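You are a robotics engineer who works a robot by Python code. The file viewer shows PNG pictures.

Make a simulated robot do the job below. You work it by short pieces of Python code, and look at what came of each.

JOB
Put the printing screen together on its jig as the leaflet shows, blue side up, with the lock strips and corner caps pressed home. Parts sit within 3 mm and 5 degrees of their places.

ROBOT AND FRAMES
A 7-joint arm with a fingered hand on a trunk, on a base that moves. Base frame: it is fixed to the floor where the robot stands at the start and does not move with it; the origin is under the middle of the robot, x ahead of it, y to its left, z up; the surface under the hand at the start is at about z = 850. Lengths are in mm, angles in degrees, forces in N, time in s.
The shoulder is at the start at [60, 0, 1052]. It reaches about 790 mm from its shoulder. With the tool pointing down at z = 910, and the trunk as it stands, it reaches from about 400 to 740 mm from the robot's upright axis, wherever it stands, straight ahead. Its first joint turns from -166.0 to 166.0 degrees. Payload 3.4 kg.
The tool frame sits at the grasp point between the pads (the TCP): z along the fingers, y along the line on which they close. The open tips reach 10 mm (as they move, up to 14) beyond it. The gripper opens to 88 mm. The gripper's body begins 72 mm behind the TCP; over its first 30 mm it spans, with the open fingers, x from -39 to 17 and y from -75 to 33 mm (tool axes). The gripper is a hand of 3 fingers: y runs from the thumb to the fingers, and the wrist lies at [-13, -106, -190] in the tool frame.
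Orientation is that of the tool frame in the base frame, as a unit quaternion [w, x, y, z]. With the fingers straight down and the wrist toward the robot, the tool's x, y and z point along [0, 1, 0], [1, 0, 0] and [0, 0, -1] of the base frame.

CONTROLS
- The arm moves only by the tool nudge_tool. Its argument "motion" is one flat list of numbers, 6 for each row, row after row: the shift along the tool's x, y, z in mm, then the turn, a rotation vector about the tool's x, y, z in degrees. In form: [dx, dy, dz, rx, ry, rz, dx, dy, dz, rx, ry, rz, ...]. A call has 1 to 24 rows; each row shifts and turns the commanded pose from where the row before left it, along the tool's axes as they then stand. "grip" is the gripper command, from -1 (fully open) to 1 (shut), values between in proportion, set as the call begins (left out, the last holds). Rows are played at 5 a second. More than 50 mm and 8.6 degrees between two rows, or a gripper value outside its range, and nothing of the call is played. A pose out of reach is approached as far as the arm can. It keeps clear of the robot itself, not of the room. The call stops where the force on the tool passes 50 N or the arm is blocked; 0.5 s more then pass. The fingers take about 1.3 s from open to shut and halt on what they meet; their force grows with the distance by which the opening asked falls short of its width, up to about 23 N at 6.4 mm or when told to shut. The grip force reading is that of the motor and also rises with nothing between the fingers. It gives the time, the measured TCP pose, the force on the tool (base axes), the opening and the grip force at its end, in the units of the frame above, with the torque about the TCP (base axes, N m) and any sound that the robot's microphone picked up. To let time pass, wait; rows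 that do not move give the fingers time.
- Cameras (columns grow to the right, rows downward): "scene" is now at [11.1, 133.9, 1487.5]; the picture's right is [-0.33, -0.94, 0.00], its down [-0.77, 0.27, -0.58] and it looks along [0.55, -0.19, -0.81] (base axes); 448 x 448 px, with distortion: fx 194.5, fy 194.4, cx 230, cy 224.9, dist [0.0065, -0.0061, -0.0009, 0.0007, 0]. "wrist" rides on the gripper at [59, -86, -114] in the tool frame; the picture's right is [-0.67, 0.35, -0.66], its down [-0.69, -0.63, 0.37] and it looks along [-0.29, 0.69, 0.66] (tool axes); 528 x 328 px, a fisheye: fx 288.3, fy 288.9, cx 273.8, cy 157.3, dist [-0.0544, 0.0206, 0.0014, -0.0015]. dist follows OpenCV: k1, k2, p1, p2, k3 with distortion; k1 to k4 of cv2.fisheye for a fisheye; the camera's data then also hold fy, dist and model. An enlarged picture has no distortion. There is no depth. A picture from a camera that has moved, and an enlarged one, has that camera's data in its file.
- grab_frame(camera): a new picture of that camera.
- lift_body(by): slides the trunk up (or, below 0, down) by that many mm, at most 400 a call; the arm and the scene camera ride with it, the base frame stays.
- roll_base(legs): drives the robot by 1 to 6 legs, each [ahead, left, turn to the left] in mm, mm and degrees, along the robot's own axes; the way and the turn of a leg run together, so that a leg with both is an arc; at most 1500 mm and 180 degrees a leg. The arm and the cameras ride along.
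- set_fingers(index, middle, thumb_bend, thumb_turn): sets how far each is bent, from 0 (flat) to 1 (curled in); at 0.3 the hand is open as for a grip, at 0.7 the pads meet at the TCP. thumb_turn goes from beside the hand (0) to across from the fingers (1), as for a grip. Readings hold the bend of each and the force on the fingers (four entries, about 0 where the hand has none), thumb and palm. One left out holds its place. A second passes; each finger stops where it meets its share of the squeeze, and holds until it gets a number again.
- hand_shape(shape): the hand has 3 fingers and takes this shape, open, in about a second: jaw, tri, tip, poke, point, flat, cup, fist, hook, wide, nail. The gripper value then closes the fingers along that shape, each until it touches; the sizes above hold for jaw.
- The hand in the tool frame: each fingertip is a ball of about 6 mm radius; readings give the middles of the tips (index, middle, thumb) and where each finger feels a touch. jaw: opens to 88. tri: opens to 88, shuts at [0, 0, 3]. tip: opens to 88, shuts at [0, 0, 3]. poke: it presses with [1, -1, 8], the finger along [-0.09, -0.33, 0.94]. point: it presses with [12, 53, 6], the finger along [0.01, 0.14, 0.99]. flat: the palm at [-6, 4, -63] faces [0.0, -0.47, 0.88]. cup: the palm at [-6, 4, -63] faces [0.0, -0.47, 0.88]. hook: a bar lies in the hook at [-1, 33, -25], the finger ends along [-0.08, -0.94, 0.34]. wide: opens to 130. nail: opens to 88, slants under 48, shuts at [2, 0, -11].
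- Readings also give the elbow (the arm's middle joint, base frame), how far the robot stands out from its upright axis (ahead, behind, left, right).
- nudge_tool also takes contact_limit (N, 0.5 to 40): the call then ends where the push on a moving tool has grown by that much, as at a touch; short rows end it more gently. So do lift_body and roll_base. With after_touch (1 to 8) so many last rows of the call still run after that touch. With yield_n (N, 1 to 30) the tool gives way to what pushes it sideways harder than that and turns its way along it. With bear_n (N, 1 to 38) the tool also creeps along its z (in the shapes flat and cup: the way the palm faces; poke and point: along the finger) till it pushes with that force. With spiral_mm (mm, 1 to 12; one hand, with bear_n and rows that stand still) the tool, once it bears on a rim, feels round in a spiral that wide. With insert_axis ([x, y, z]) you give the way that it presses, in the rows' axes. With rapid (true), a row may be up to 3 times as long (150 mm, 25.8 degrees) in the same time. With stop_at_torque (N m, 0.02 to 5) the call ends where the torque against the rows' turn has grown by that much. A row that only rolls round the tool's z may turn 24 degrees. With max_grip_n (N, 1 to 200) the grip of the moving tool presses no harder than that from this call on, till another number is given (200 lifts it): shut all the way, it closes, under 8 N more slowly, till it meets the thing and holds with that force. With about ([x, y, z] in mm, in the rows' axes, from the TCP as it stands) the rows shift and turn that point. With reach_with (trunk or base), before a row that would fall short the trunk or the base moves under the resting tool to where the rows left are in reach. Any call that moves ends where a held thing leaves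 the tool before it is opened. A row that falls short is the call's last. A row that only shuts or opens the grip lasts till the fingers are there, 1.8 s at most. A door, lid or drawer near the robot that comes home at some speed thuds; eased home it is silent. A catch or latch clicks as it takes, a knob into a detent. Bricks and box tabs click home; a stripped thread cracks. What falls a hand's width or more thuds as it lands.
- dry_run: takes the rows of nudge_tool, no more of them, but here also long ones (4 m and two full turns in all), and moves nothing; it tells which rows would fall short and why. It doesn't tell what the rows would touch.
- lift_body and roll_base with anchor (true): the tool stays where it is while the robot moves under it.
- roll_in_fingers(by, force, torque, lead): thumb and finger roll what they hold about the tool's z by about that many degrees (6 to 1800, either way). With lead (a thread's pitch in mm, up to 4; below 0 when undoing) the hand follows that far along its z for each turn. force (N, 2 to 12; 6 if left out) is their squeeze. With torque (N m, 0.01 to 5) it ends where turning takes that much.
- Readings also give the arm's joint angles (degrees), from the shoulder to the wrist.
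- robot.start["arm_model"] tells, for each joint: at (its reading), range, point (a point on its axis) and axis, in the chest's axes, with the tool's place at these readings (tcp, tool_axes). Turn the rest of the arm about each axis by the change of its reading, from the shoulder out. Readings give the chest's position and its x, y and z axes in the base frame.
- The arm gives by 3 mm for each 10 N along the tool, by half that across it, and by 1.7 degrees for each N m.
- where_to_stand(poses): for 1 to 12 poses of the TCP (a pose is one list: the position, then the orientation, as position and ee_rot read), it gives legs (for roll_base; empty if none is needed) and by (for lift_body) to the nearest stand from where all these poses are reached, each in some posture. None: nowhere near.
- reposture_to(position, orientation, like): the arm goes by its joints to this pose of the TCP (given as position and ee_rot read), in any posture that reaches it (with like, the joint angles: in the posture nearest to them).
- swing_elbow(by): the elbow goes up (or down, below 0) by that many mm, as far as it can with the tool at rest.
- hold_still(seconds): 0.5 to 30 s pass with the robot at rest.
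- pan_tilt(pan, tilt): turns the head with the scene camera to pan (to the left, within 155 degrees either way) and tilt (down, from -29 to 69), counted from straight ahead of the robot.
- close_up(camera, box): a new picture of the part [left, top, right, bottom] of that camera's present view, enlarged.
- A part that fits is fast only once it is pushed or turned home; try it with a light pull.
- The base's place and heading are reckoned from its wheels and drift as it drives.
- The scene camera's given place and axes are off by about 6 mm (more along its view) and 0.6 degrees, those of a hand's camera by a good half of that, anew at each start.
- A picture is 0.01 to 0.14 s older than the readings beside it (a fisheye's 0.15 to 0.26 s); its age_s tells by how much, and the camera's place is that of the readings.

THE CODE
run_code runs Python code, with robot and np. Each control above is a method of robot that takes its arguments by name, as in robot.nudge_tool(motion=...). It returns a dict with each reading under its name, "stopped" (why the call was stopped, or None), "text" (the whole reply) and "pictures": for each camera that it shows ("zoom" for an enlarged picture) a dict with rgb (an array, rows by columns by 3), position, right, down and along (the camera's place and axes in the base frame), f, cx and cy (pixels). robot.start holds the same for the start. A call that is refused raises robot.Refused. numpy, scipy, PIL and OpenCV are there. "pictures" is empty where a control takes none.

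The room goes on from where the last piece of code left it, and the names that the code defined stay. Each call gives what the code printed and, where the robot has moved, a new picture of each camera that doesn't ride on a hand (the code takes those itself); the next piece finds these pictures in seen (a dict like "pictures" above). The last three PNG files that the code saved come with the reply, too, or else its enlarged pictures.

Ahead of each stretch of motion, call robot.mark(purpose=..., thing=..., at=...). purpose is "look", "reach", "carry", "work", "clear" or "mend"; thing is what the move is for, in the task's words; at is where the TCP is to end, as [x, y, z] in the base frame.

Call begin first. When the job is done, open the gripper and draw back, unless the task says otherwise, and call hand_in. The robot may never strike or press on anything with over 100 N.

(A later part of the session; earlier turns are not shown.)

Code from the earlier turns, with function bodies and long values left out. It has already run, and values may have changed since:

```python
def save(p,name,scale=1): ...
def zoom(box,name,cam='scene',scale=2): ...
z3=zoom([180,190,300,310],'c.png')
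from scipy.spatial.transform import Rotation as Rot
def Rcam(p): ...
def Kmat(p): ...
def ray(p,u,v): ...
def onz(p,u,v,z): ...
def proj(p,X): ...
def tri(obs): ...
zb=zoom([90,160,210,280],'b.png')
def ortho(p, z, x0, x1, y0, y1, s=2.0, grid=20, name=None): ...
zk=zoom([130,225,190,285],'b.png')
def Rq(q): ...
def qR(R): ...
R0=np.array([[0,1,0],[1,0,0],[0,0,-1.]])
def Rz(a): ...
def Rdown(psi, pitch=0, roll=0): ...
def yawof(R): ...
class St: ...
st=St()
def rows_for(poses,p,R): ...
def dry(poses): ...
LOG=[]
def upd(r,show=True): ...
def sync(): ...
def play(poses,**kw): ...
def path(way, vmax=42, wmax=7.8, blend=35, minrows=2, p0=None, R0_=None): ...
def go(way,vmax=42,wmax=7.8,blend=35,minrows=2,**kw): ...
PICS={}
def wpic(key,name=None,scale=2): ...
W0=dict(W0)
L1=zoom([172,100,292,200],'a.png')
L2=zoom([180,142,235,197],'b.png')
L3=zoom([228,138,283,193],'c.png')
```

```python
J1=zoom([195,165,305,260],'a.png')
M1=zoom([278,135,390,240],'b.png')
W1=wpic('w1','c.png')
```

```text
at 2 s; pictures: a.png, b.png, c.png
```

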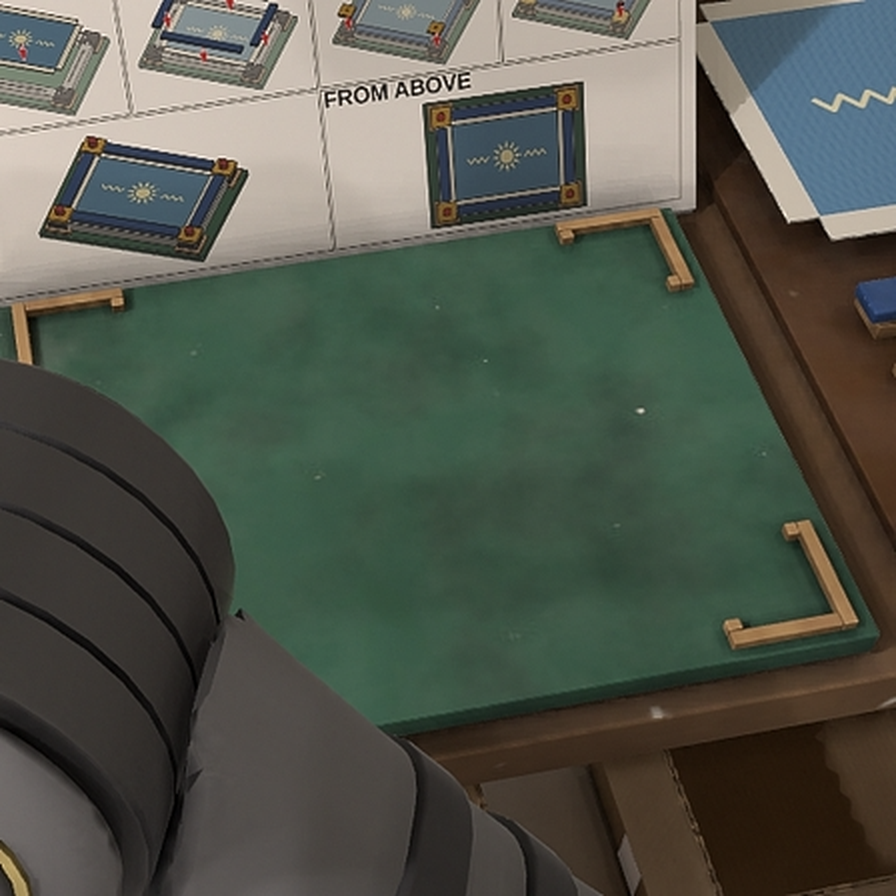

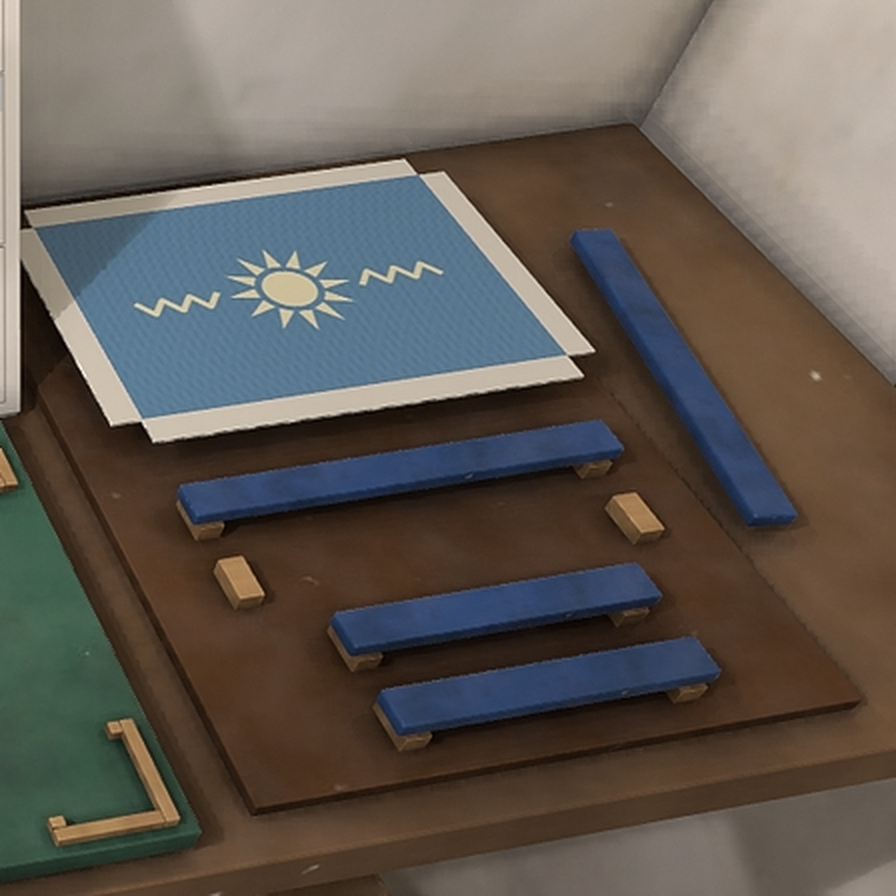

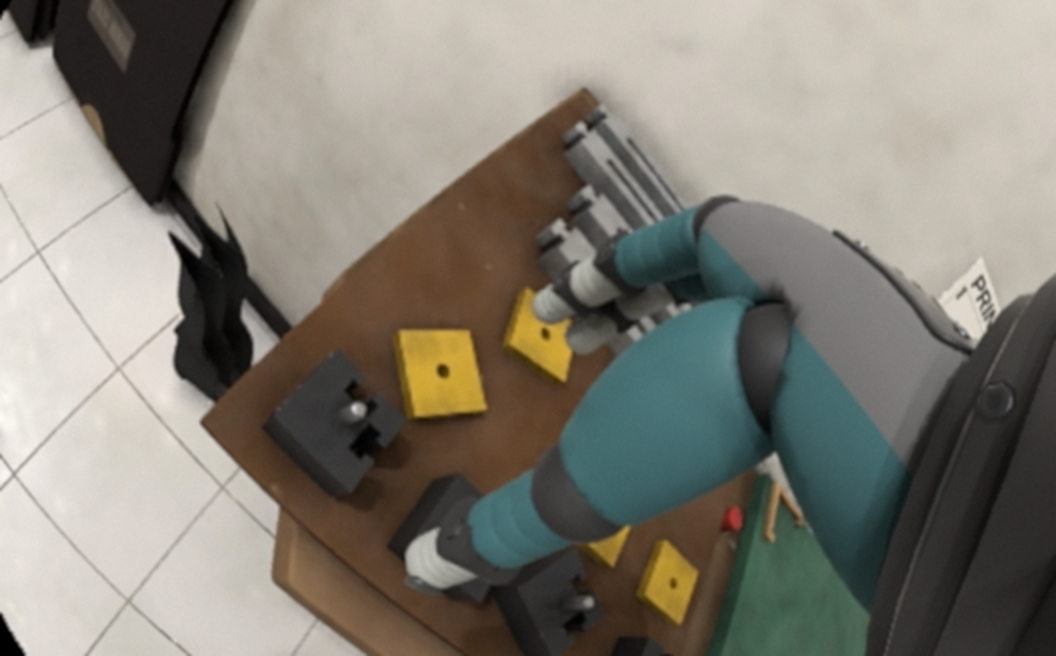

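```python
def wz(key,box,name=None,scale=2):
    p=dict(robot.close_up(camera='wrist',box=[int(b) for b in box])['pictures']['zoom']); p['tp']=st.p.copy();p['tR']=st.R.copy(); PICS[key]=p
    if name: save(p,name,scale)
    print(key,p['rgb'].shape,'f',p['f'],p['cx'],p['cy'])
    return p
wz('w1a',[125,150,250,260],'a.png')
wz('w1b',[280,230,390,328],'b.png')
M2=zoom([278,145,358,200],'c.png')
```

```text
w1a (528, 528, 3) f 998.7 610.7 67.7
w1b (528, 528, 3) f 1089.0 -24.1 -281.2
at 2 s; pictures: a.png, b.png, c.png
```

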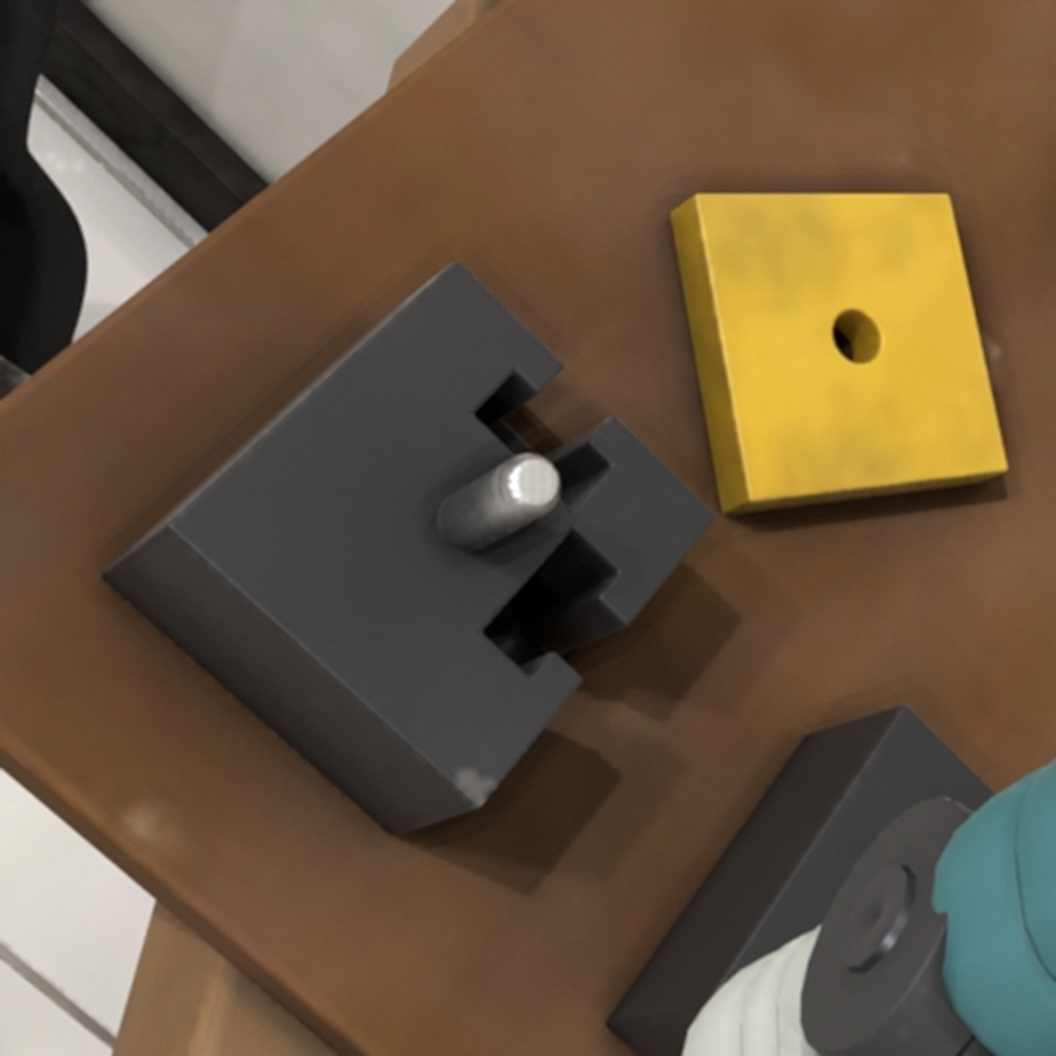

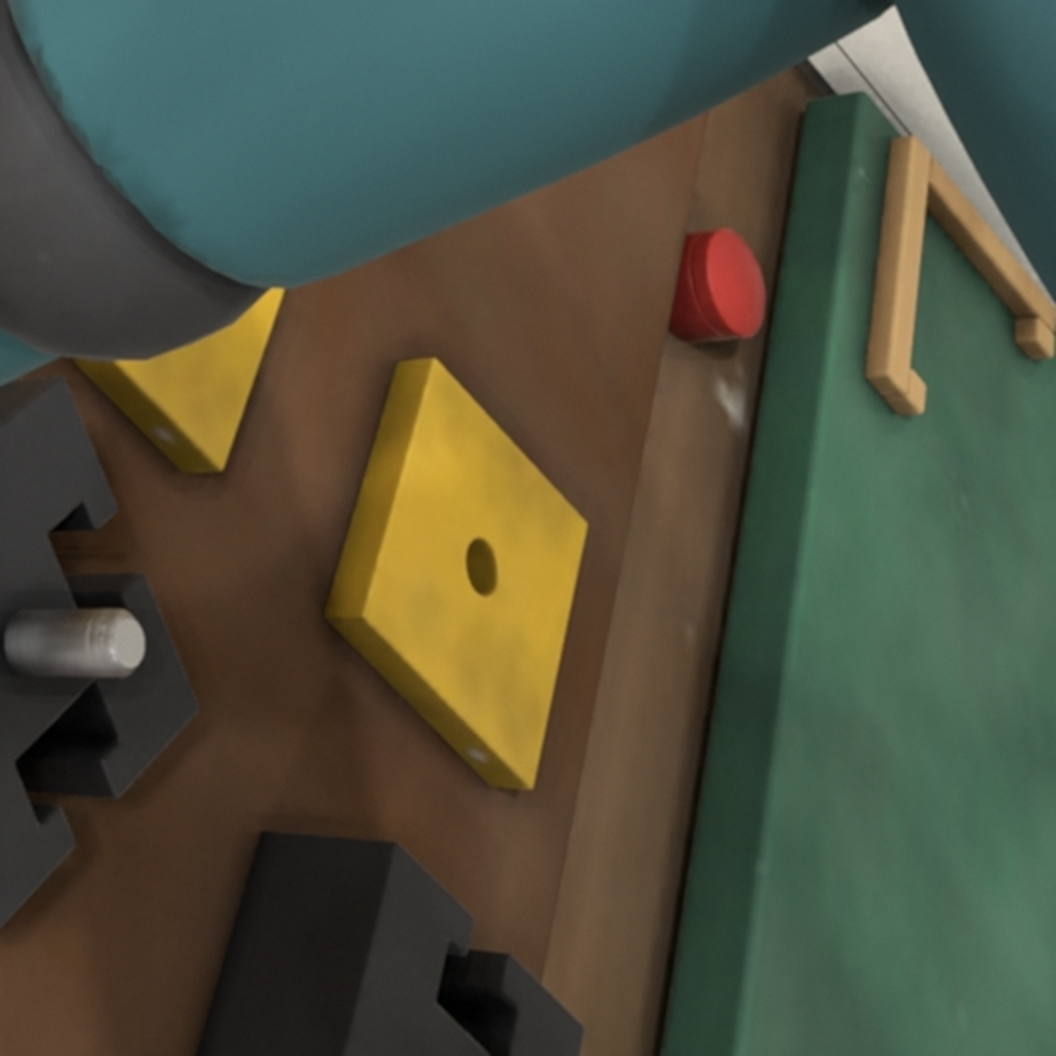

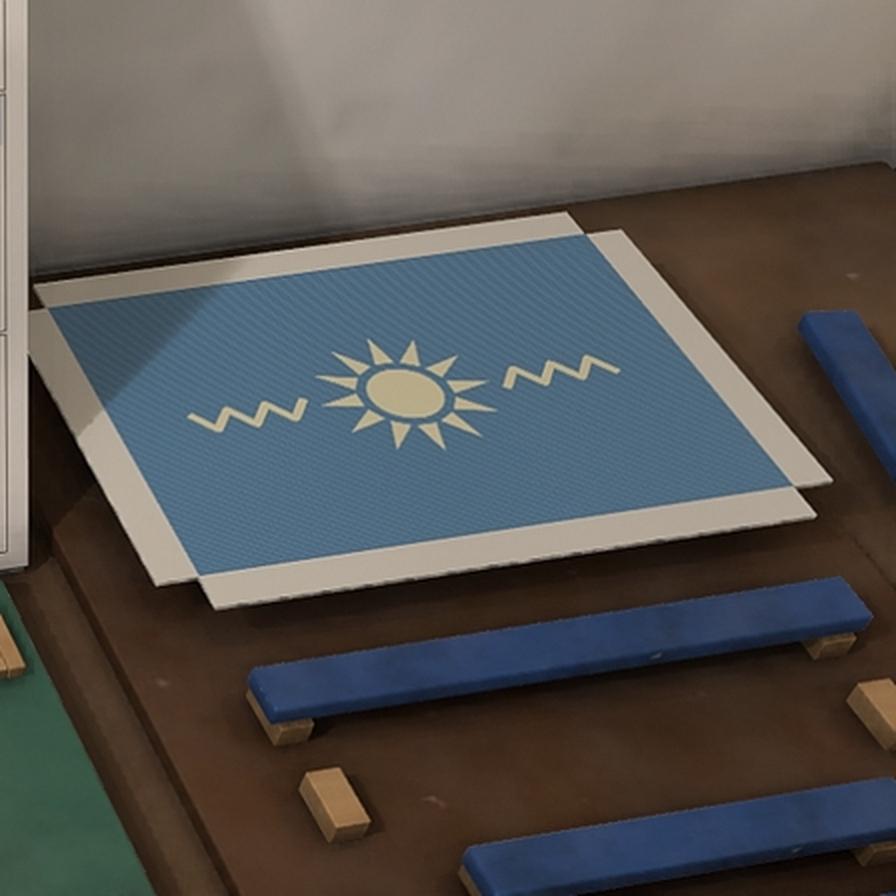

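```python
from scipy.optimize import least_squares
PICS.update({'zb':zb,'zk':zk,'J1':J1,'M1':M1,'M2':M2,'z3':z3,'L1':L1,'L3':L3,'L2':L2})
for k in ('zb','zk','J1','M1','M2','z3','L1','L2','L3'): PICS[k]=dict(PICS[k]); PICS[k]['kind']='s'
PAR={}   # name -> value
PRI={}   # name -> (mean, sigma)
def setp(n,v,s=None):
    PAR[n]=float(v)
    if s: PRI[n]=(float(v),s)
for a in 'xyz':
    setp('w_r'+a,0,.3);setp('w_t'+a,0,2.5);setp('s_r'+a,0,.5);setp('s_t'+a,0,8 if a=='z' else 4)
def cam(p,P=None):
    P=P or PAR
    k=p.get('kind','w'); R=Rcam(p); U,_,Vt=np.linalg.svd(R); R=U@Vt
    dR=Rot.from_rotvec([P[k+'_r'+a] for a in 'xyz'],degrees=True).as_matrix()
    q=dict(p); pos=np.array(p['position'],float)+R.T@np.array([P[k+'_t'+a] for a in 'xyz']); R2=dR@R
    e=p.get('stand')
    if e and (e+'_dx') in P:
        Q=Rot.from_rotvec([P.get(e+'_rx',0),P.get(e+'_ry',0),P[e+'_rz']],degrees=True).as_matrix(); c=np.array([500,0,880.])
        pos=Q@(pos-c)+c+np.array([P[e+'_dx'],P[e+'_dy'],P[e+'_dz']]); R2=R2@Q.T
    q['position']=pos;q['right'],q['down'],q['along']=R2
    return q
def fproj(p,X):
    if p.get('dist') is not None: return proj(p,X)
    c=(np.atleast_2d(X)-p['position'])@Rcam(p).T
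    return c[:,:2]/c[:,2:]*p['f']+np.array([p['cx'],p['cy']])
def loc(P,o,v):  # local point of object o
    a=np.radians(P[o+'_a']);c,s=np.cos(a),np.sin(a); v=np.asarray(v,float)
    return np.stack([P[o+'_x']+c*v[...,0]-s*v[...,1],P[o+'_y']+s*v[...,0]+c*v[...,1],v[...,2]],-1)
OBS=[]  # (pic, fn(P)->xyz, u, v, sigma,label)
def ob(pic,fn,U,V,sc=2,sig=1.0,lab=''): OBS.append((pic,fn,(U+.5)/sc-.5,(V+.5)/sc-.5,sig,lab))
def solve(free,obs=None,extra=None,verbose=True):
    obs=OBS if obs is None else obs
    x0=np.array([PAR[n] for n in free])
    def res(x):
        P=dict(PAR);P.update(zip(free,x));C={};r=[]
        for pic,fn,u,v,sig,lab in obs:
            if pic not in C: C[pic]=cam(PICS[pic],P)
            r+=list((fproj(C[pic],fn(P))[0]-[u,v])/sig)
        r+=[(P[n]-PRI[n][0])/PRI[n][1] for n in free if n in PRI]
        if extra: r+=list(extra(P))
        return np.array(r)
    s=least_squares(res,x0,loss='soft_l1',f_scale=2.0,x_scale=1.0)
    PAR.update(zip(free,map(float,s.x)))
    try: sd=np.sqrt(np.diag(np.linalg.inv(s.jac.T@s.jac)))
    except Exception: sd=np.zeros(len(free))
    if verbose:
        print(', '.join('%s=%.2f(%.2f)'%(n,PAR[n],e) for n,e in zip(free,sd)))
        rr=s.fun[:2*len(obs)].reshape(-1,2); print('rms',np.sqrt((rr**2).mean()).round(2),[(o[0],o[5],tuple(np.round(e,1))) for o,e in zip(obs,rr) if np.hypot(*e)>2.5])
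    return s
setp('zt',855,15);setp('ba',45,3);setp('bh',26,5);setp('sh',18,5);setp('so',0,3);setp('pa',43,3);setp('pt',8,3)
for i,(x,y,a) in enumerate([(410,196,-2),(425,283,-38),(425,350,-3),(436,425,-8)],1): setp(f'b{i}_x',x);setp(f'b{i}_y',y);setp(f'b{i}_a',a)
for i,(x,y,a) in enumerate([(490,186,-8),(500,263,-7),(575,352,10),(510,395,43)],1): setp(f'p{i}_x',x);setp(f'p{i}_y',y);setp(f'p{i}_a',a)
SG={'NL':(-1,1),'FL':(1,1),'FR':(1,-1),'NR':(-1,-1)}
def bc(i,c,top=1): return lambda P: loc(P,f'b{i}',[SG[c][0]*P['ba']/2,SG[c][1]*P['ba']/2,P['zt']+top*P['bh']])
def bs(i): return lambda P: loc(P,f'b{i}',[P['so'],-P['so'],P['zt']+P['bh']+P['sh']])
def pc(i,c,top=1): return lambda P: loc(P,f'p{i}',[SG[c][0]*P['pa']/2,SG[c][1]*P['pa']/2,P['zt']+top*P['pt']])
def ph(i): return lambda P: loc(P,f'p{i}',[0,0,P['zt']+P['pt']])
for c,uv in {'NL':(174,524),'FL':(455,262),'FR':(714,519),'NR':(481,806)}.items(): ob('w1a',bc(4,c),*uv,lab='b4'+c)
ob('w1a',bc(4,'NL',0),102,576);ob('w1a',bc(4,'NR',0),395,835);ob('w1a',bs(4),533,483,lab='s4')
ob('w1a',bc(3,'FL'),903,706,lab='b3FL');ob('w1a',bc(3,'FL',0),806,737,lab='b3FL0');ob('w1a',bc(3,'NL',0),608,1024,lab='b3NL0')
for c,uv in {'NL':(749,503),'FL':(695,194),'FR':(949,194),'NR':(1008,469)}.items(): ob('w1a',pc(4,c),*uv,lab='p4'+c)
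ob('w1a',ph(4),857,336,lab='h4');ob('w1a',pc(4,'FL',0),671,213);ob('w1a',pc(4,'NL',0),724,514)
for c,uv in {'NL':(361,618),'FL':(435,358),'FR':(588,522),'NR':(533,788)}.items(): ob('w1b',pc(1,c),*uv,lab='p1'+c)
ob('w1b',ph(1),482,566);ob('w1b',pc(1,'FL',0),398,361);ob('w1b',pc(1,'NL',0),326,613);ob('w1b',bs(2),128,642,lab='s2')
ob('w1b',bc(2,'FL'),63,378,lab='b2FL');ob('w1b',bc(2,'FR'),198,707,lab='b2FR');ob('w1b',bc(1,'FL'),396,843,lab='b1FL');ob('w1b',bc(1,'FL',0),262,832,lab='b1FL0');ob('w1b',bc(1,'FR'),583,1027,lab='b1FR')
ob('w1b',pc(2,'NR'),224,471,lab='p2NR')
# scene zooms
for c,uv in {'NL':(613,361),'FL':(610,207),'FR':(791,176),'NR':(800,329)}.items(): ob('zk',bc(1,c),*uv,lab='b1'+c)
ob('zk',bc(1,'NL',0),640,408);ob('zk',bc(1,'NR',0),820,375);ob('zk',bs(1),685,229)
for c,uv in {'NL':(188,368),'FL':(279,216),'FR':(443,254),'NR':(352,412)}.items(): ob('zk',bc(2,c),*uv,lab='b2'+c)
ob('zk',bc(2,'NR',0),386,458);ob('zk',bc(2,'FR',0),471,303);ob('zk',bs(2),289,274)
ob('zk',bc(3,'FR'),135,287);ob('zk',bc(3,'NR'),119,447);ob('zk',bc(3,'NR',0),159,491)
for c,uv in {'NL':(309,190),'FL':(316,47),'FR':(487,20),'NR':(489,161)}.items(): ob('zk',pc(2,c),*uv,lab='p2'+c)
ob('zk',ph(2),400,101);ob('zk',ph(1),707,50);ob('zk',pc(1,'NL'),623,137);ob('zk',pc(1,'NR'),798,107)
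for i,uv in {1:(652,510),2:(499,535),3:(317,464),4:(231,592)}.items(): ob('zb',ph(i),*uv,lab=f'h{i}')
for i,uv in {1:(642,599),2:(444,622),3:(297,658),4:(119,688)}.items(): ob('zb',bs(i),*uv,lab=f's{i}')
for c,uv in {'NL':(167,608),'FL':(233,544),'FR':(296,577),'NR':(230,643)}.items(): ob('zb',pc(4,c),*uv,lab='p4'+c)
for c,uv in {'NL':(284,510),'FL':(267,449),'FR':(352,421),'NR':(371,479)}.items(): ob('zb',pc(3,c),*uv,lab='p3'+c)
for i,uv in {1:(302,421),2:(227,327),3:(223,175),4:(119,183)}.items(): ob('w0',ph(i),*uv,sig=.6,lab=f'h{i}')
for i,uv in {1:(234,493),2:(141,357),3:(74,271),4:(23,174)}.items(): ob('w0',bs(i),*uv,sig=.6,lab=f's{i}')
for i,uv in {1:(673,583),3:(545,333),4:(443,370)}.items(): ob('w1',ph(i),*uv,sig=.6,lab=f'h{i}')
CAMS=[k+'_'+t+a for k in 'ws' for t in 'rt' for a in 'xyz']
free=CAMS+['zt','ba','bh','sh','so','pa','pt']+[f'{o}{i}_{c}' for o in 'bp' for i in range(1,5) for c in 'xya']
s=solve(free)
```

```text
w_rx=-0.00(0.17), w_ry=0.00(0.12), w_rz=0.50(0.07), w_tx=0.49(2.24), w_ty=-0.44(2.22), w_tz=-0.16(2.37), s_rx=0.10(0.21), s_ry=1.06(0.23), s_rz=-0.15(0.13), s_tx=-0.45(2.91), s_ty=2.26(2.90), s_tz=4.21(3.44), zt=863.43(2.42), ba=43.24(0.13), bh=23.37(0.25), sh=17.43(0.33), so=-0.12(0.14), pa=43.51(0.16), pt=7.33(0.23), b1_x=407.43(2.44), b1_y=208.14(2.26), b1_a=-7.68(0.30), b2_x=425.83(2.38), b2_y=296.99(2.22), b2_a=-34.48(0.32), b3_x=428.76(2.35), b3_y=361.96(2.21), b3_a=-7.80(0.31), b4_x=439.52(2.31), b4_y=438.83(2.20), b4_a=-7.88(0.22), p1_x=481.43(2.45), p1_y=198.14(2.29), p1_a=-7.75(0.29), p2_x=491.98(2.41), p2_y=275.05(2.26), p2_a=-7.45(0.51), p3_x=570.73(2.46), p3_y=361.12(2.30), p3_a=8.38(1.17), p4_x=502.15(2.31), p4_y=405.17(2.19), p4_a=42.66(0.27)
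rms 6.46 [('zb', 'p4NL', (np.float64(31.5), np.float64(18.0))), ('zb', 'p4FL', (np.float64(-33.0), np.float64(31.9))), ('zb', 'p4FR', (np.float64(-31.1), np.float64(-17.1))), ('zb', 'p4NR', (np.float64(33.1), np.float64(-33.1)))]
at 2 s; pictures: none, as the robot has not moved
```

```python
OBS[:]=[o for o in OBS if not(o[0]=='zb' and o[5] in('p4NL','p4FL','p4FR','p4NR'))]
for c,uv in {'FL':(167,608),'FR':(233,544),'NR':(296,577),'NL':(230,643)}.items(): ob('zb',pc(4,c),*uv,lab='p4'+c)
s=solve(free)
robot.mark(purpose='reach',thing='corner block',at=[440,440,920])
go([([PAR['b4_x'],PAR['b4_y']+1,920],Rdown(-7.8))],grip=-0.35)
W2=wpic('w2','a.png')
c=proj(cam(W2),loc(PAR,'b4',[0,0,880]))[0];print(c)
wz('w2a',[c[0]-80,c[1]-80,c[0]+80,c[1]+80],'b.png')
print(st.last['fingertips'])
```

```text
w_rx=0.01(0.17), w_ry=0.01(0.12), w_rz=0.50(0.07), w_tx=0.63(2.24), w_ty=-0.07(2.20), w_tz=-0.13(2.37), s_rx=0.13(0.21), s_ry=0.95(0.22), s_rz=-0.18(0.12), s_tx=-1.35(2.86), s_ty=2.09(2.85), s_tz=3.80(3.42), zt=863.34(2.42), ba=43.22(0.13), bh=23.40(0.24), sh=17.43(0.33), so=-0.11(0.14), pa=43.60(0.15), pt=7.25(0.23), b1_x=407.18(2.43), b1_y=207.88(2.24), b1_a=-7.72(0.30), b2_x=425.60(2.37), b2_y=296.69(2.20), b2_a=-34.53(0.32), b3_x=428.54(2.34), b3_y=361.63(2.19), b3_a=-7.78(0.31), b4_x=439.28(2.30), b4_y=438.50(2.18), b4_a=-7.88(0.22), p1_x=481.21(2.44), p1_y=197.75(2.27), p1_a=-7.75(0.29), p2_x=491.82(2.40), p2_y=274.66(2.23), p2_a=-7.50(0.50), p3_x=570.54(2.45), p3_y=360.62(2.26), p3_a=8.30(1.17), p4_x=501.98(2.31), p4_y=404.82(2.17), p4_a=42.89(0.26)
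rms 0.54 []
t 4.3 stop: None | p [438.5 438.5 919.1] yaw -7.9 tz [0.2 0.2] | F [0.1, -0.4, -0.3] T [-0.01, 0.04, -0.03] w 61.9 g 0.0 | cmd-meas [0.8 1.  0.9]
    ["joints allow a turn about the tool's z of: [30.0, -130.0]"]
[222.3 222.5]
w2a (528, 528, 3) f 787.1 441.2 45.3
[[5.4, 35.7, 4.2], [-9.0, 34.9, 3.2], [0.1, -36.6, 3.1]]
at 4 s; pictures: scene, a.png, b.png
```

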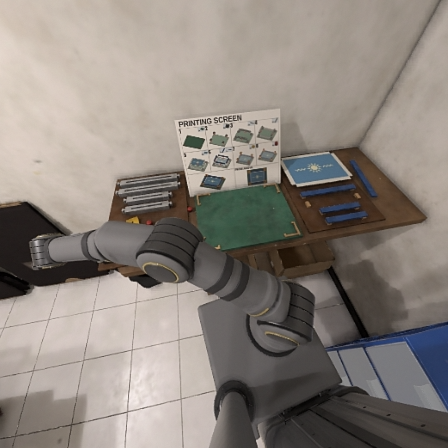

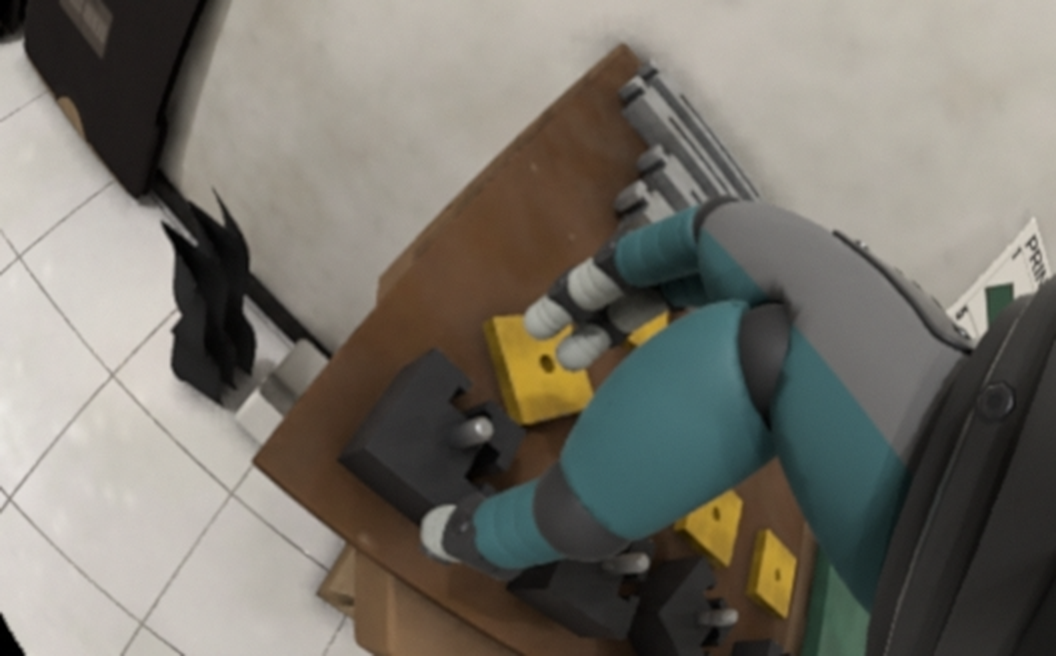

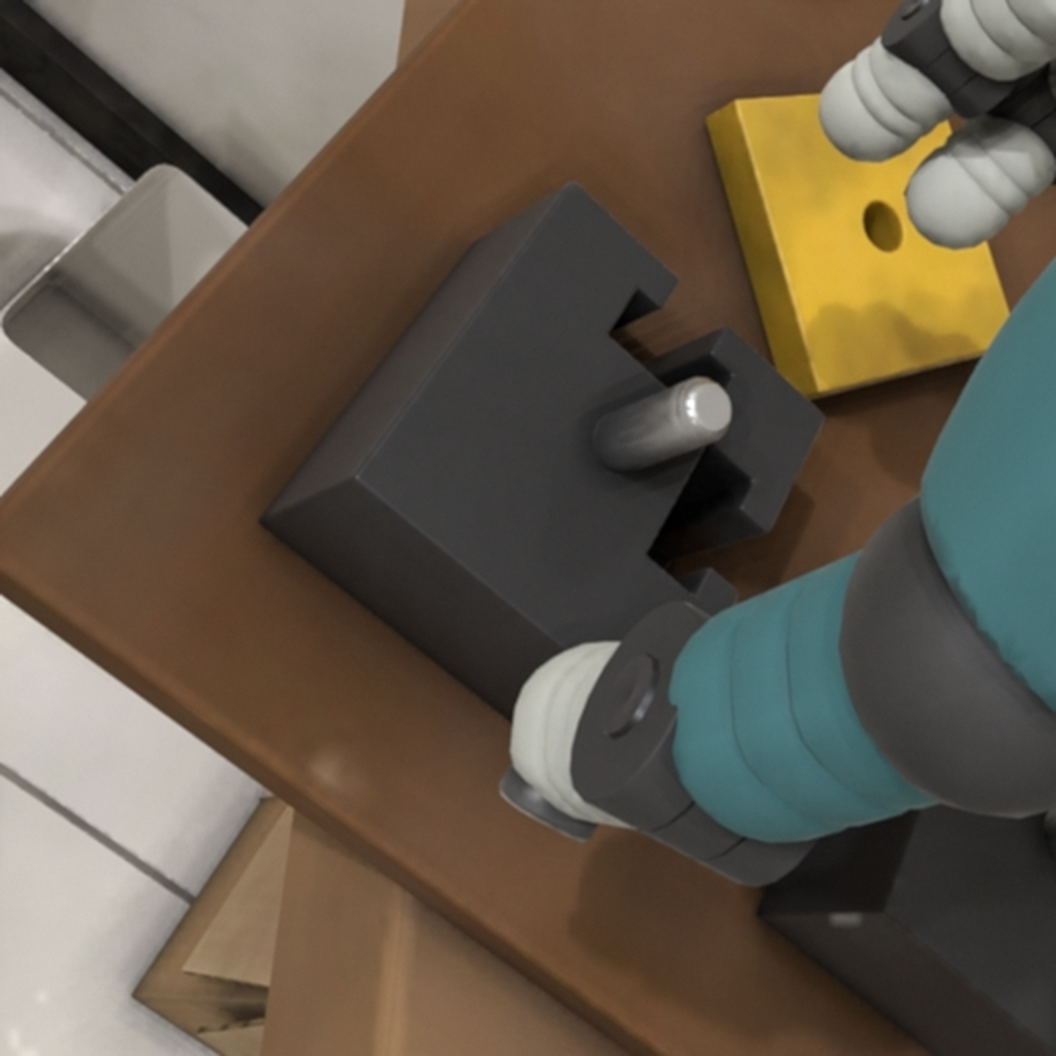

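```python
for c,uv in {'NL':(357,476),'FL':(573,181),'FR':(825,417)}.items(): ob('w2a',bc(4,c),*uv,lab='b4'+c)
ob('w2a',bc(4,'NL',0),259,521);ob('w2a',bc(4,'FL',0),478,239);ob('w2a',bs(4),709,407,lab='s4')
ob('w2a',pc(4,'FL'),734,99);ob('w2a',pc(4,'FL',0),706,118);ob('w2a',pc(4,'NL'),816,392);ob('w2a',ph(4),882,226)
ob('w2a',bc(3,'NL',0),756,912);ob('w2a',bc(3,'NL'),886,911)
def tipfn(key,t): return lambda P: PICS[key]['tp']+PICS[key]['tR']@np.array(t)
ft=st.last['fingertips']
for t in ft: print(fproj(cam(PICS['w2a']),tipfn('w2a',t)(PAR))*2+.5)
s=solve(free)
for t in ft: print(fproj(cam(PICS['w2a']),tipfn('w2a',t)(PAR))*2+.5)
for k in ('w0','w1','w2'):
    p=PICS[k]; print(p['tR'].T@(p['position']-p['tp']), np.round(Rcam(p)@p['tR'],4).ravel().tolist())
```

```text
[[872.9 121.4]]
[[959.5 208.8]]
[[606.5 727. ]]
w_rx=-0.02(0.12), w_ry=0.19(0.10), w_rz=0.43(0.07), w_tx=2.28(2.23), w_ty=-3.17(2.24), w_tz=3.64(2.64), s_rx=0.10(0.19), s_ry=0.95(0.22), s_rz=-0.19(0.12), s_tx=-3.35(2.97), s_ty=-0.50(2.78), s_tz=7.30(3.61), zt=862.22(2.91), ba=43.27(0.12), bh=23.49(0.21), sh=17.67(0.30), so=-0.21(0.14), pa=43.61(0.15), pt=7.18(0.21), b1_x=412.12(2.01), b1_y=208.29(2.18), b1_a=-7.69(0.29), b2_x=430.54(1.99), b2_y=297.01(2.12), b2_a=-34.54(0.32), b3_x=433.55(1.98), b3_y=361.98(2.12), b3_a=-8.16(0.28), b4_x=444.39(1.95), b4_y=438.75(2.09), b4_a=-7.93(0.17), p1_x=486.18(1.98), p1_y=198.21(2.19), p1_a=-7.70(0.29), p2_x=496.81(1.97), p2_y=275.08(2.17), p2_a=-7.43(0.50), p3_x=575.64(2.02), p3_y=361.19(2.21), p3_a=8.29(1.18), p4_x=507.00(1.90), p4_y=405.18(2.10), p4_a=42.92(0.25)
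rms 0.67 [('w2a', '', (np.float64(2.6), np.float64(-0.1)))]
[[862.4 150.6]]
[[951.1 239.3]]
[[582.7 785.8]]
[  58.   -86.4 -115.5] [-0.6702, 0.3475, -0.6558, -0.6849, -0.63, 0.3661, -0.2859, 0.6945, 0.6602]
[  57.7  -85.5 -114.5] [-0.6708, 0.3466, -0.6556, -0.6848, -0.629, 0.3681, -0.2848, 0.6958, 0.6593]
[  58.1  -85.4 -115.2] [-0.6697, 0.3501, -0.655, -0.6859, -0.6298, 0.3647, -0.2847, 0.6935, 0.6618]
at 4 s; pictures: none, as the robot has not moved
```

```python
def stand(e,keys,st_=.3,sr=.06):
    for k in keys: PICS[k]['stand']=e
    for a in 'xyz': setp(e+'_d'+a,0,st_); setp(e+'_r'+a,0,sr)
    PAR[e+'_cx'],PAR[e+'_cy'],PAR[e+'_cz']=map(float,PICS[keys[0]].get('tp',[500,0,880]))
    return [e+'_'+t+a for t in 'dr' for a in 'xyz']
def cam(p,P=None):
    P=P or PAR
    k=p.get('kind','w'); R=Rcam(p); U,_,Vt=np.linalg.svd(R); R=U@Vt
    dR=Rot.from_rotvec([P[k+'_r'+a] for a in 'xyz'],degrees=True).as_matrix()
    q=dict(p); pos=np.array(p['position'],float)+R.T@np.array([P[k+'_t'+a] for a in 'xyz']); R2=dR@R
    e=p.get('stand')
    if e and (e+'_dx') in P:
        Q=Rot.from_rotvec([P[e+'_r'+a] for a in 'xyz'],degrees=True).as_matrix(); c=np.array([P[e+'_c'+a] for a in 'xyz'])
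        pos=Q@(pos-c)+c+np.array([P[e+'_d'+a] for a in 'xyz']); R2=R2@Q.T
    q['position']=pos;q['right'],q['down'],q['along']=R2
    return q
ST=stand('e0',['w0'])+stand('e1',['w1','w1a','w1b'])+stand('e2',['w2','w2a'])
ob('w2a',tipfn('w2a',ft[0]),870,110,sig=3.5,lab='idx');ob('w2a',tipfn('w2a',ft[1]),956,197,sig=3.5,lab='mid')
s=solve(free+ST)
```

```text
w_rx=0.08(0.16), w_ry=0.02(0.11), w_rz=0.48(0.10), w_tx=0.75(0.72), w_ty=0.93(0.79), w_tz=0.20(2.27), s_rx=0.19(0.19), s_ry=0.84(0.21), s_rz=-0.19(0.15), s_tx=-0.56(2.42), s_ty=2.14(2.49), s_tz=2.37(3.32), zt=861.68(1.55), ba=43.37(0.13), bh=23.56(0.21), sh=17.51(0.30), so=-0.14(0.14), pa=43.71(0.16), pt=7.18(0.21), b1_x=406.67(1.61), b1_y=206.56(1.21), b1_a=-7.75(0.31), b2_x=425.19(1.52), b2_y=295.60(1.11), b2_a=-34.57(0.34), b3_x=428.23(1.48), b3_y=360.71(1.07), b3_a=-7.94(0.30), b4_x=439.07(1.45), b4_y=437.74(1.05), b4_a=-7.98(0.20), p1_x=480.93(1.62), p1_y=196.29(1.24), p1_a=-7.77(0.31), p2_x=491.61(1.56), p2_y=273.42(1.15), p2_a=-7.52(0.51), p3_x=570.55(1.61), p3_y=359.54(1.19), p3_a=8.23(1.18), p4_x=501.81(1.46), p4_y=403.96(1.05), p4_a=42.84(0.26), e0_dx=-0.05(0.29), e0_dy=-0.11(0.30), e0_dz=0.02(0.29), e0_rx=-0.01(0.06), e0_ry=0.01(0.06), e0_rz=-0.01(0.06), e1_dx=0.12(0.24), e1_dy=0.28(0.24), e1_dz=-0.30(0.30), e1_rx=0.03(0.06), e1_ry=0.01(0.06), e1_rz=0.02(0.05), e2_dx=-0.07(0.25), e2_dy=-0.17(0.26), e2_dz=0.28(0.29), e2_rx=-0.02(0.06), e2_ry=-0.01(0.06), e2_rz=0.01(0.06)
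rms 0.57 []
at 4 s; pictures: none, as the robot has not moved
```

```python
def bias(): return st.cp-st.p
R=Rdown(-8); tgt=np.array([PAR['b4_x'],PAR['b4_y'],878.5])+R[:,0]*1.8
robot.mark(purpose='reach',thing='corner block',at=[float(x) for x in tgt])
go([(tgt+bias()*.8,R)],vmax=16)
r=play([(st.cp,st.cR)],grip=1,max_grip_n=18)
print(r['text'])
W3=wpic('w3')
c=proj(cam(W3),loc(PAR,'b4',[0,0,880]))[0];print(c)
wz('w3a',[c[0]-90,c[1]-90,c[0]+90,c[1]+90],'b.png')
```

```text
t 5.5 stop: None | p [439.1 438.7 880.8] yaw -7.9 tz [0.2 0.2] | F [0.2, -0.2, 0.5] T [-0.01, -0.02, 0.02] w 61.9 g 0.1 | cmd-meas [ 0.8  1.6 -1.6]
    ["joints allow a turn about the tool's z of: [30.0, -130.0]"]
t 7.1 stop: None | p [439.2 438.7 880.9] yaw -7.9 tz [0.2 0.2] | F [0.1, -0.9, 0.1] T [-0.01, -0.03, -0.02] w 37.7 g 18.1 | cmd-meas [ 0.7  1.6 -1.7]
    ['mean force: [0.13, 0.18, 0.23]', 'touch: [[4.2, 17.7, 3.5], [-8.0, 18.3, 3.1], [0.3, -25.9, 3.2]]', "joints allow a turn about the tool's z of: [30.0, -130.0]"]
time: 7.1
position: [439.2, 438.7, 880.9]
ee_rot: [0.0, 0.754, 0.657, 0.002]
contact_force: [0.1, -0.9, 0.1]
mean force: [0.13, 0.18, 0.23]
torque: [-0.01, -0.03, -0.02]
gripper_width: 37.7
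grasp_force: 18.1
shape: jaw
bend: [0.56, 0.56, 0.5, 1.0]
finger forces: [7.1, 3.7, 0.1, 0.0, 10.9, 0.1]
fingertips: [[5.5, 22.6, 2.9], [-8.8, 21.8, 2.9], [0.1, -29.8, 2.9]]
touch: [[4.2, 17.7, 3.5], [-8.0, 18.3, 3.1], [0.3, -25.9, 3.2]]
joint angles: [-52.9, 52.3, 9.0, 65.8, -50.7, 56.4, 92.5]
elbow: [191.4, 184.7, 1183.9]
joints allow a turn about the tool's z of: [30.0, -130.0]
trunk travel left (down, up): [-525.0, 65.0]
robot x, y, heading: [0.6, -2.2, -0.2]
stands out: [491.0, 245.0, 531.0, 236.0]
chest position: [-0.1, 2.4, 1051.7]
chest axes: [[1.0, 0.0, 0.0003], [0.0, 1.0, -0.0014], [-0.0003, 0.0014, 1.0]]
head pan, tilt: [-19.3, 54.3]
[260.1 211. ]
w3a (528, 528, 3) f 727.9 307.9 99.4
at 7 s; pictures: scene, b.png
```

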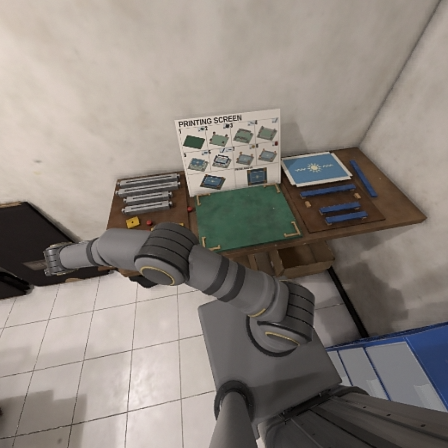

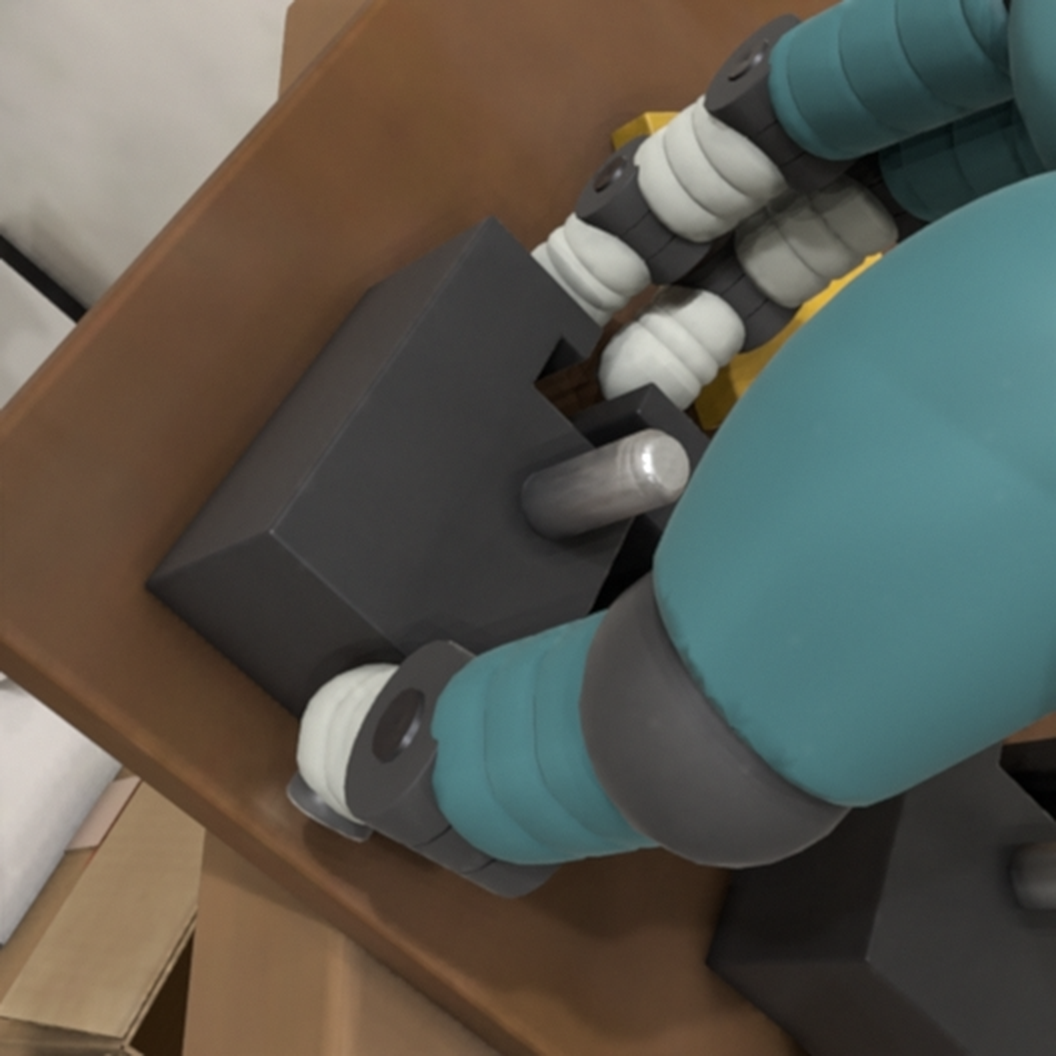

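```python
ST+=stand('e3',['w3','w3a'])
for c in 'xya': setp('b5_'+c,PAR['b4_'+c])
for c,uv in {'NL':(272,531),'FL':(493,217)}.items(): ob('w3a',bc(5,c),*uv,lab='b5'+c)
ob('w3a',bc(5,'NL',0),145,585);ob('w3a',bc(5,'FL',0),370,290);ob('w3a',bs(5),666,466,lab='s5')
ob('w3a',bc(3,'NL',0),706,961);ob('w3a',bc(3,'NL'),868,960)
ft3=st.last['fingertips']
ob('w3a',tipfn('w3a',ft3[1]),651,373,sig=3.5,lab='mid')
setp('ba',44,.15)
free+=['b5_x','b5_y','b5_a']
s=solve(free+ST)
print('in hand',st.R.T@(loc(PAR,'b5',[0,0,PAR['zt']])-st.p))
for t in ft3: print(fproj(cam(PICS['w3a']),tipfn('w3a',t)(PAR))*2+.5)
PICS['jFR']=dict(zoom([255,178,290,206],'a.png'),kind='s');PICS['jNR']=dict(zoom([275,215,310,243],'b.png'),kind='s');PICS['jFL']=dict(zoom([186,188,221,216],'c.png'),kind='s')
```

```text
w_rx=0.02(0.16), w_ry=-0.09(0.11), w_rz=0.47(0.10), w_tx=0.52(0.62), w_ty=1.42(0.71), w_tz=0.11(2.22), s_rx=0.14(0.19), s_ry=0.77(0.20), s_rz=-0.19(0.15), s_tx=-0.06(2.37), s_ty=2.39(2.48), s_tz=0.46(3.24), zt=861.29(1.51), ba=43.54(0.12), bh=23.68(0.18), sh=17.49(0.27), so=-0.15(0.14), pa=43.83(0.16), pt=7.24(0.20), b1_x=406.84(1.53), b1_y=205.72(1.17), b1_a=-7.76(0.31), b2_x=425.40(1.44), b2_y=295.00(1.08), b2_a=-34.56(0.33), b3_x=428.49(1.40), b3_y=360.22(1.05), b3_a=-8.03(0.30), b4_x=439.33(1.37), b4_y=437.44(1.03), b4_a=-7.99(0.20), p1_x=481.38(1.55), p1_y=195.30(1.20), p1_a=-7.82(0.31), p2_x=492.06(1.49), p2_y=272.68(1.12), p2_a=-7.53(0.51), p3_x=571.23(1.54), p3_y=358.98(1.17), p3_a=8.21(1.18), p4_x=502.30(1.38), p4_y=403.53(1.03), p4_a=42.81(0.26), b5_x=431.80(1.37), b5_y=439.23(1.05), b5_a=-9.73(0.30), e0_dx=-0.06(0.29), e0_dy=-0.21(0.31), e0_dz=0.04(0.29), e0_rx=-0.03(0.06), e0_ry=0.01(0.06), e0_rz=-0.02(0.06), e1_dx=0.23(0.24), e1_dy=0.38(0.24), e1_dz=-0.19(0.27), e1_rx=0.04(0.06), e1_ry=0.01(0.06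), e1_rz=0.03(0.05), e2_dx=0.19(0.23), e2_dy=-0.02(0.23), e2_dz=0.34(0.28), e2_rx=-0.02(0.06), e2_ry=-0.02(0.06), e2_rz=0.01(0.06), e3_dx=-0.43(0.28), e3_dy=-0.11(0.26), e3_dz=-0.17(0.26), e3_rx=-0.01(0.06), e3_ry=-0.00(0.06), e3_rz=-0.01(0.06)
rms 0.58 []
in hand [-0.5 -7.5 19.6]
[[574.1 287.1]]
[[653.  373.4]]
[[399.5 709.4]]
at 7 s; pictures: a.png, b.png, c.png
```

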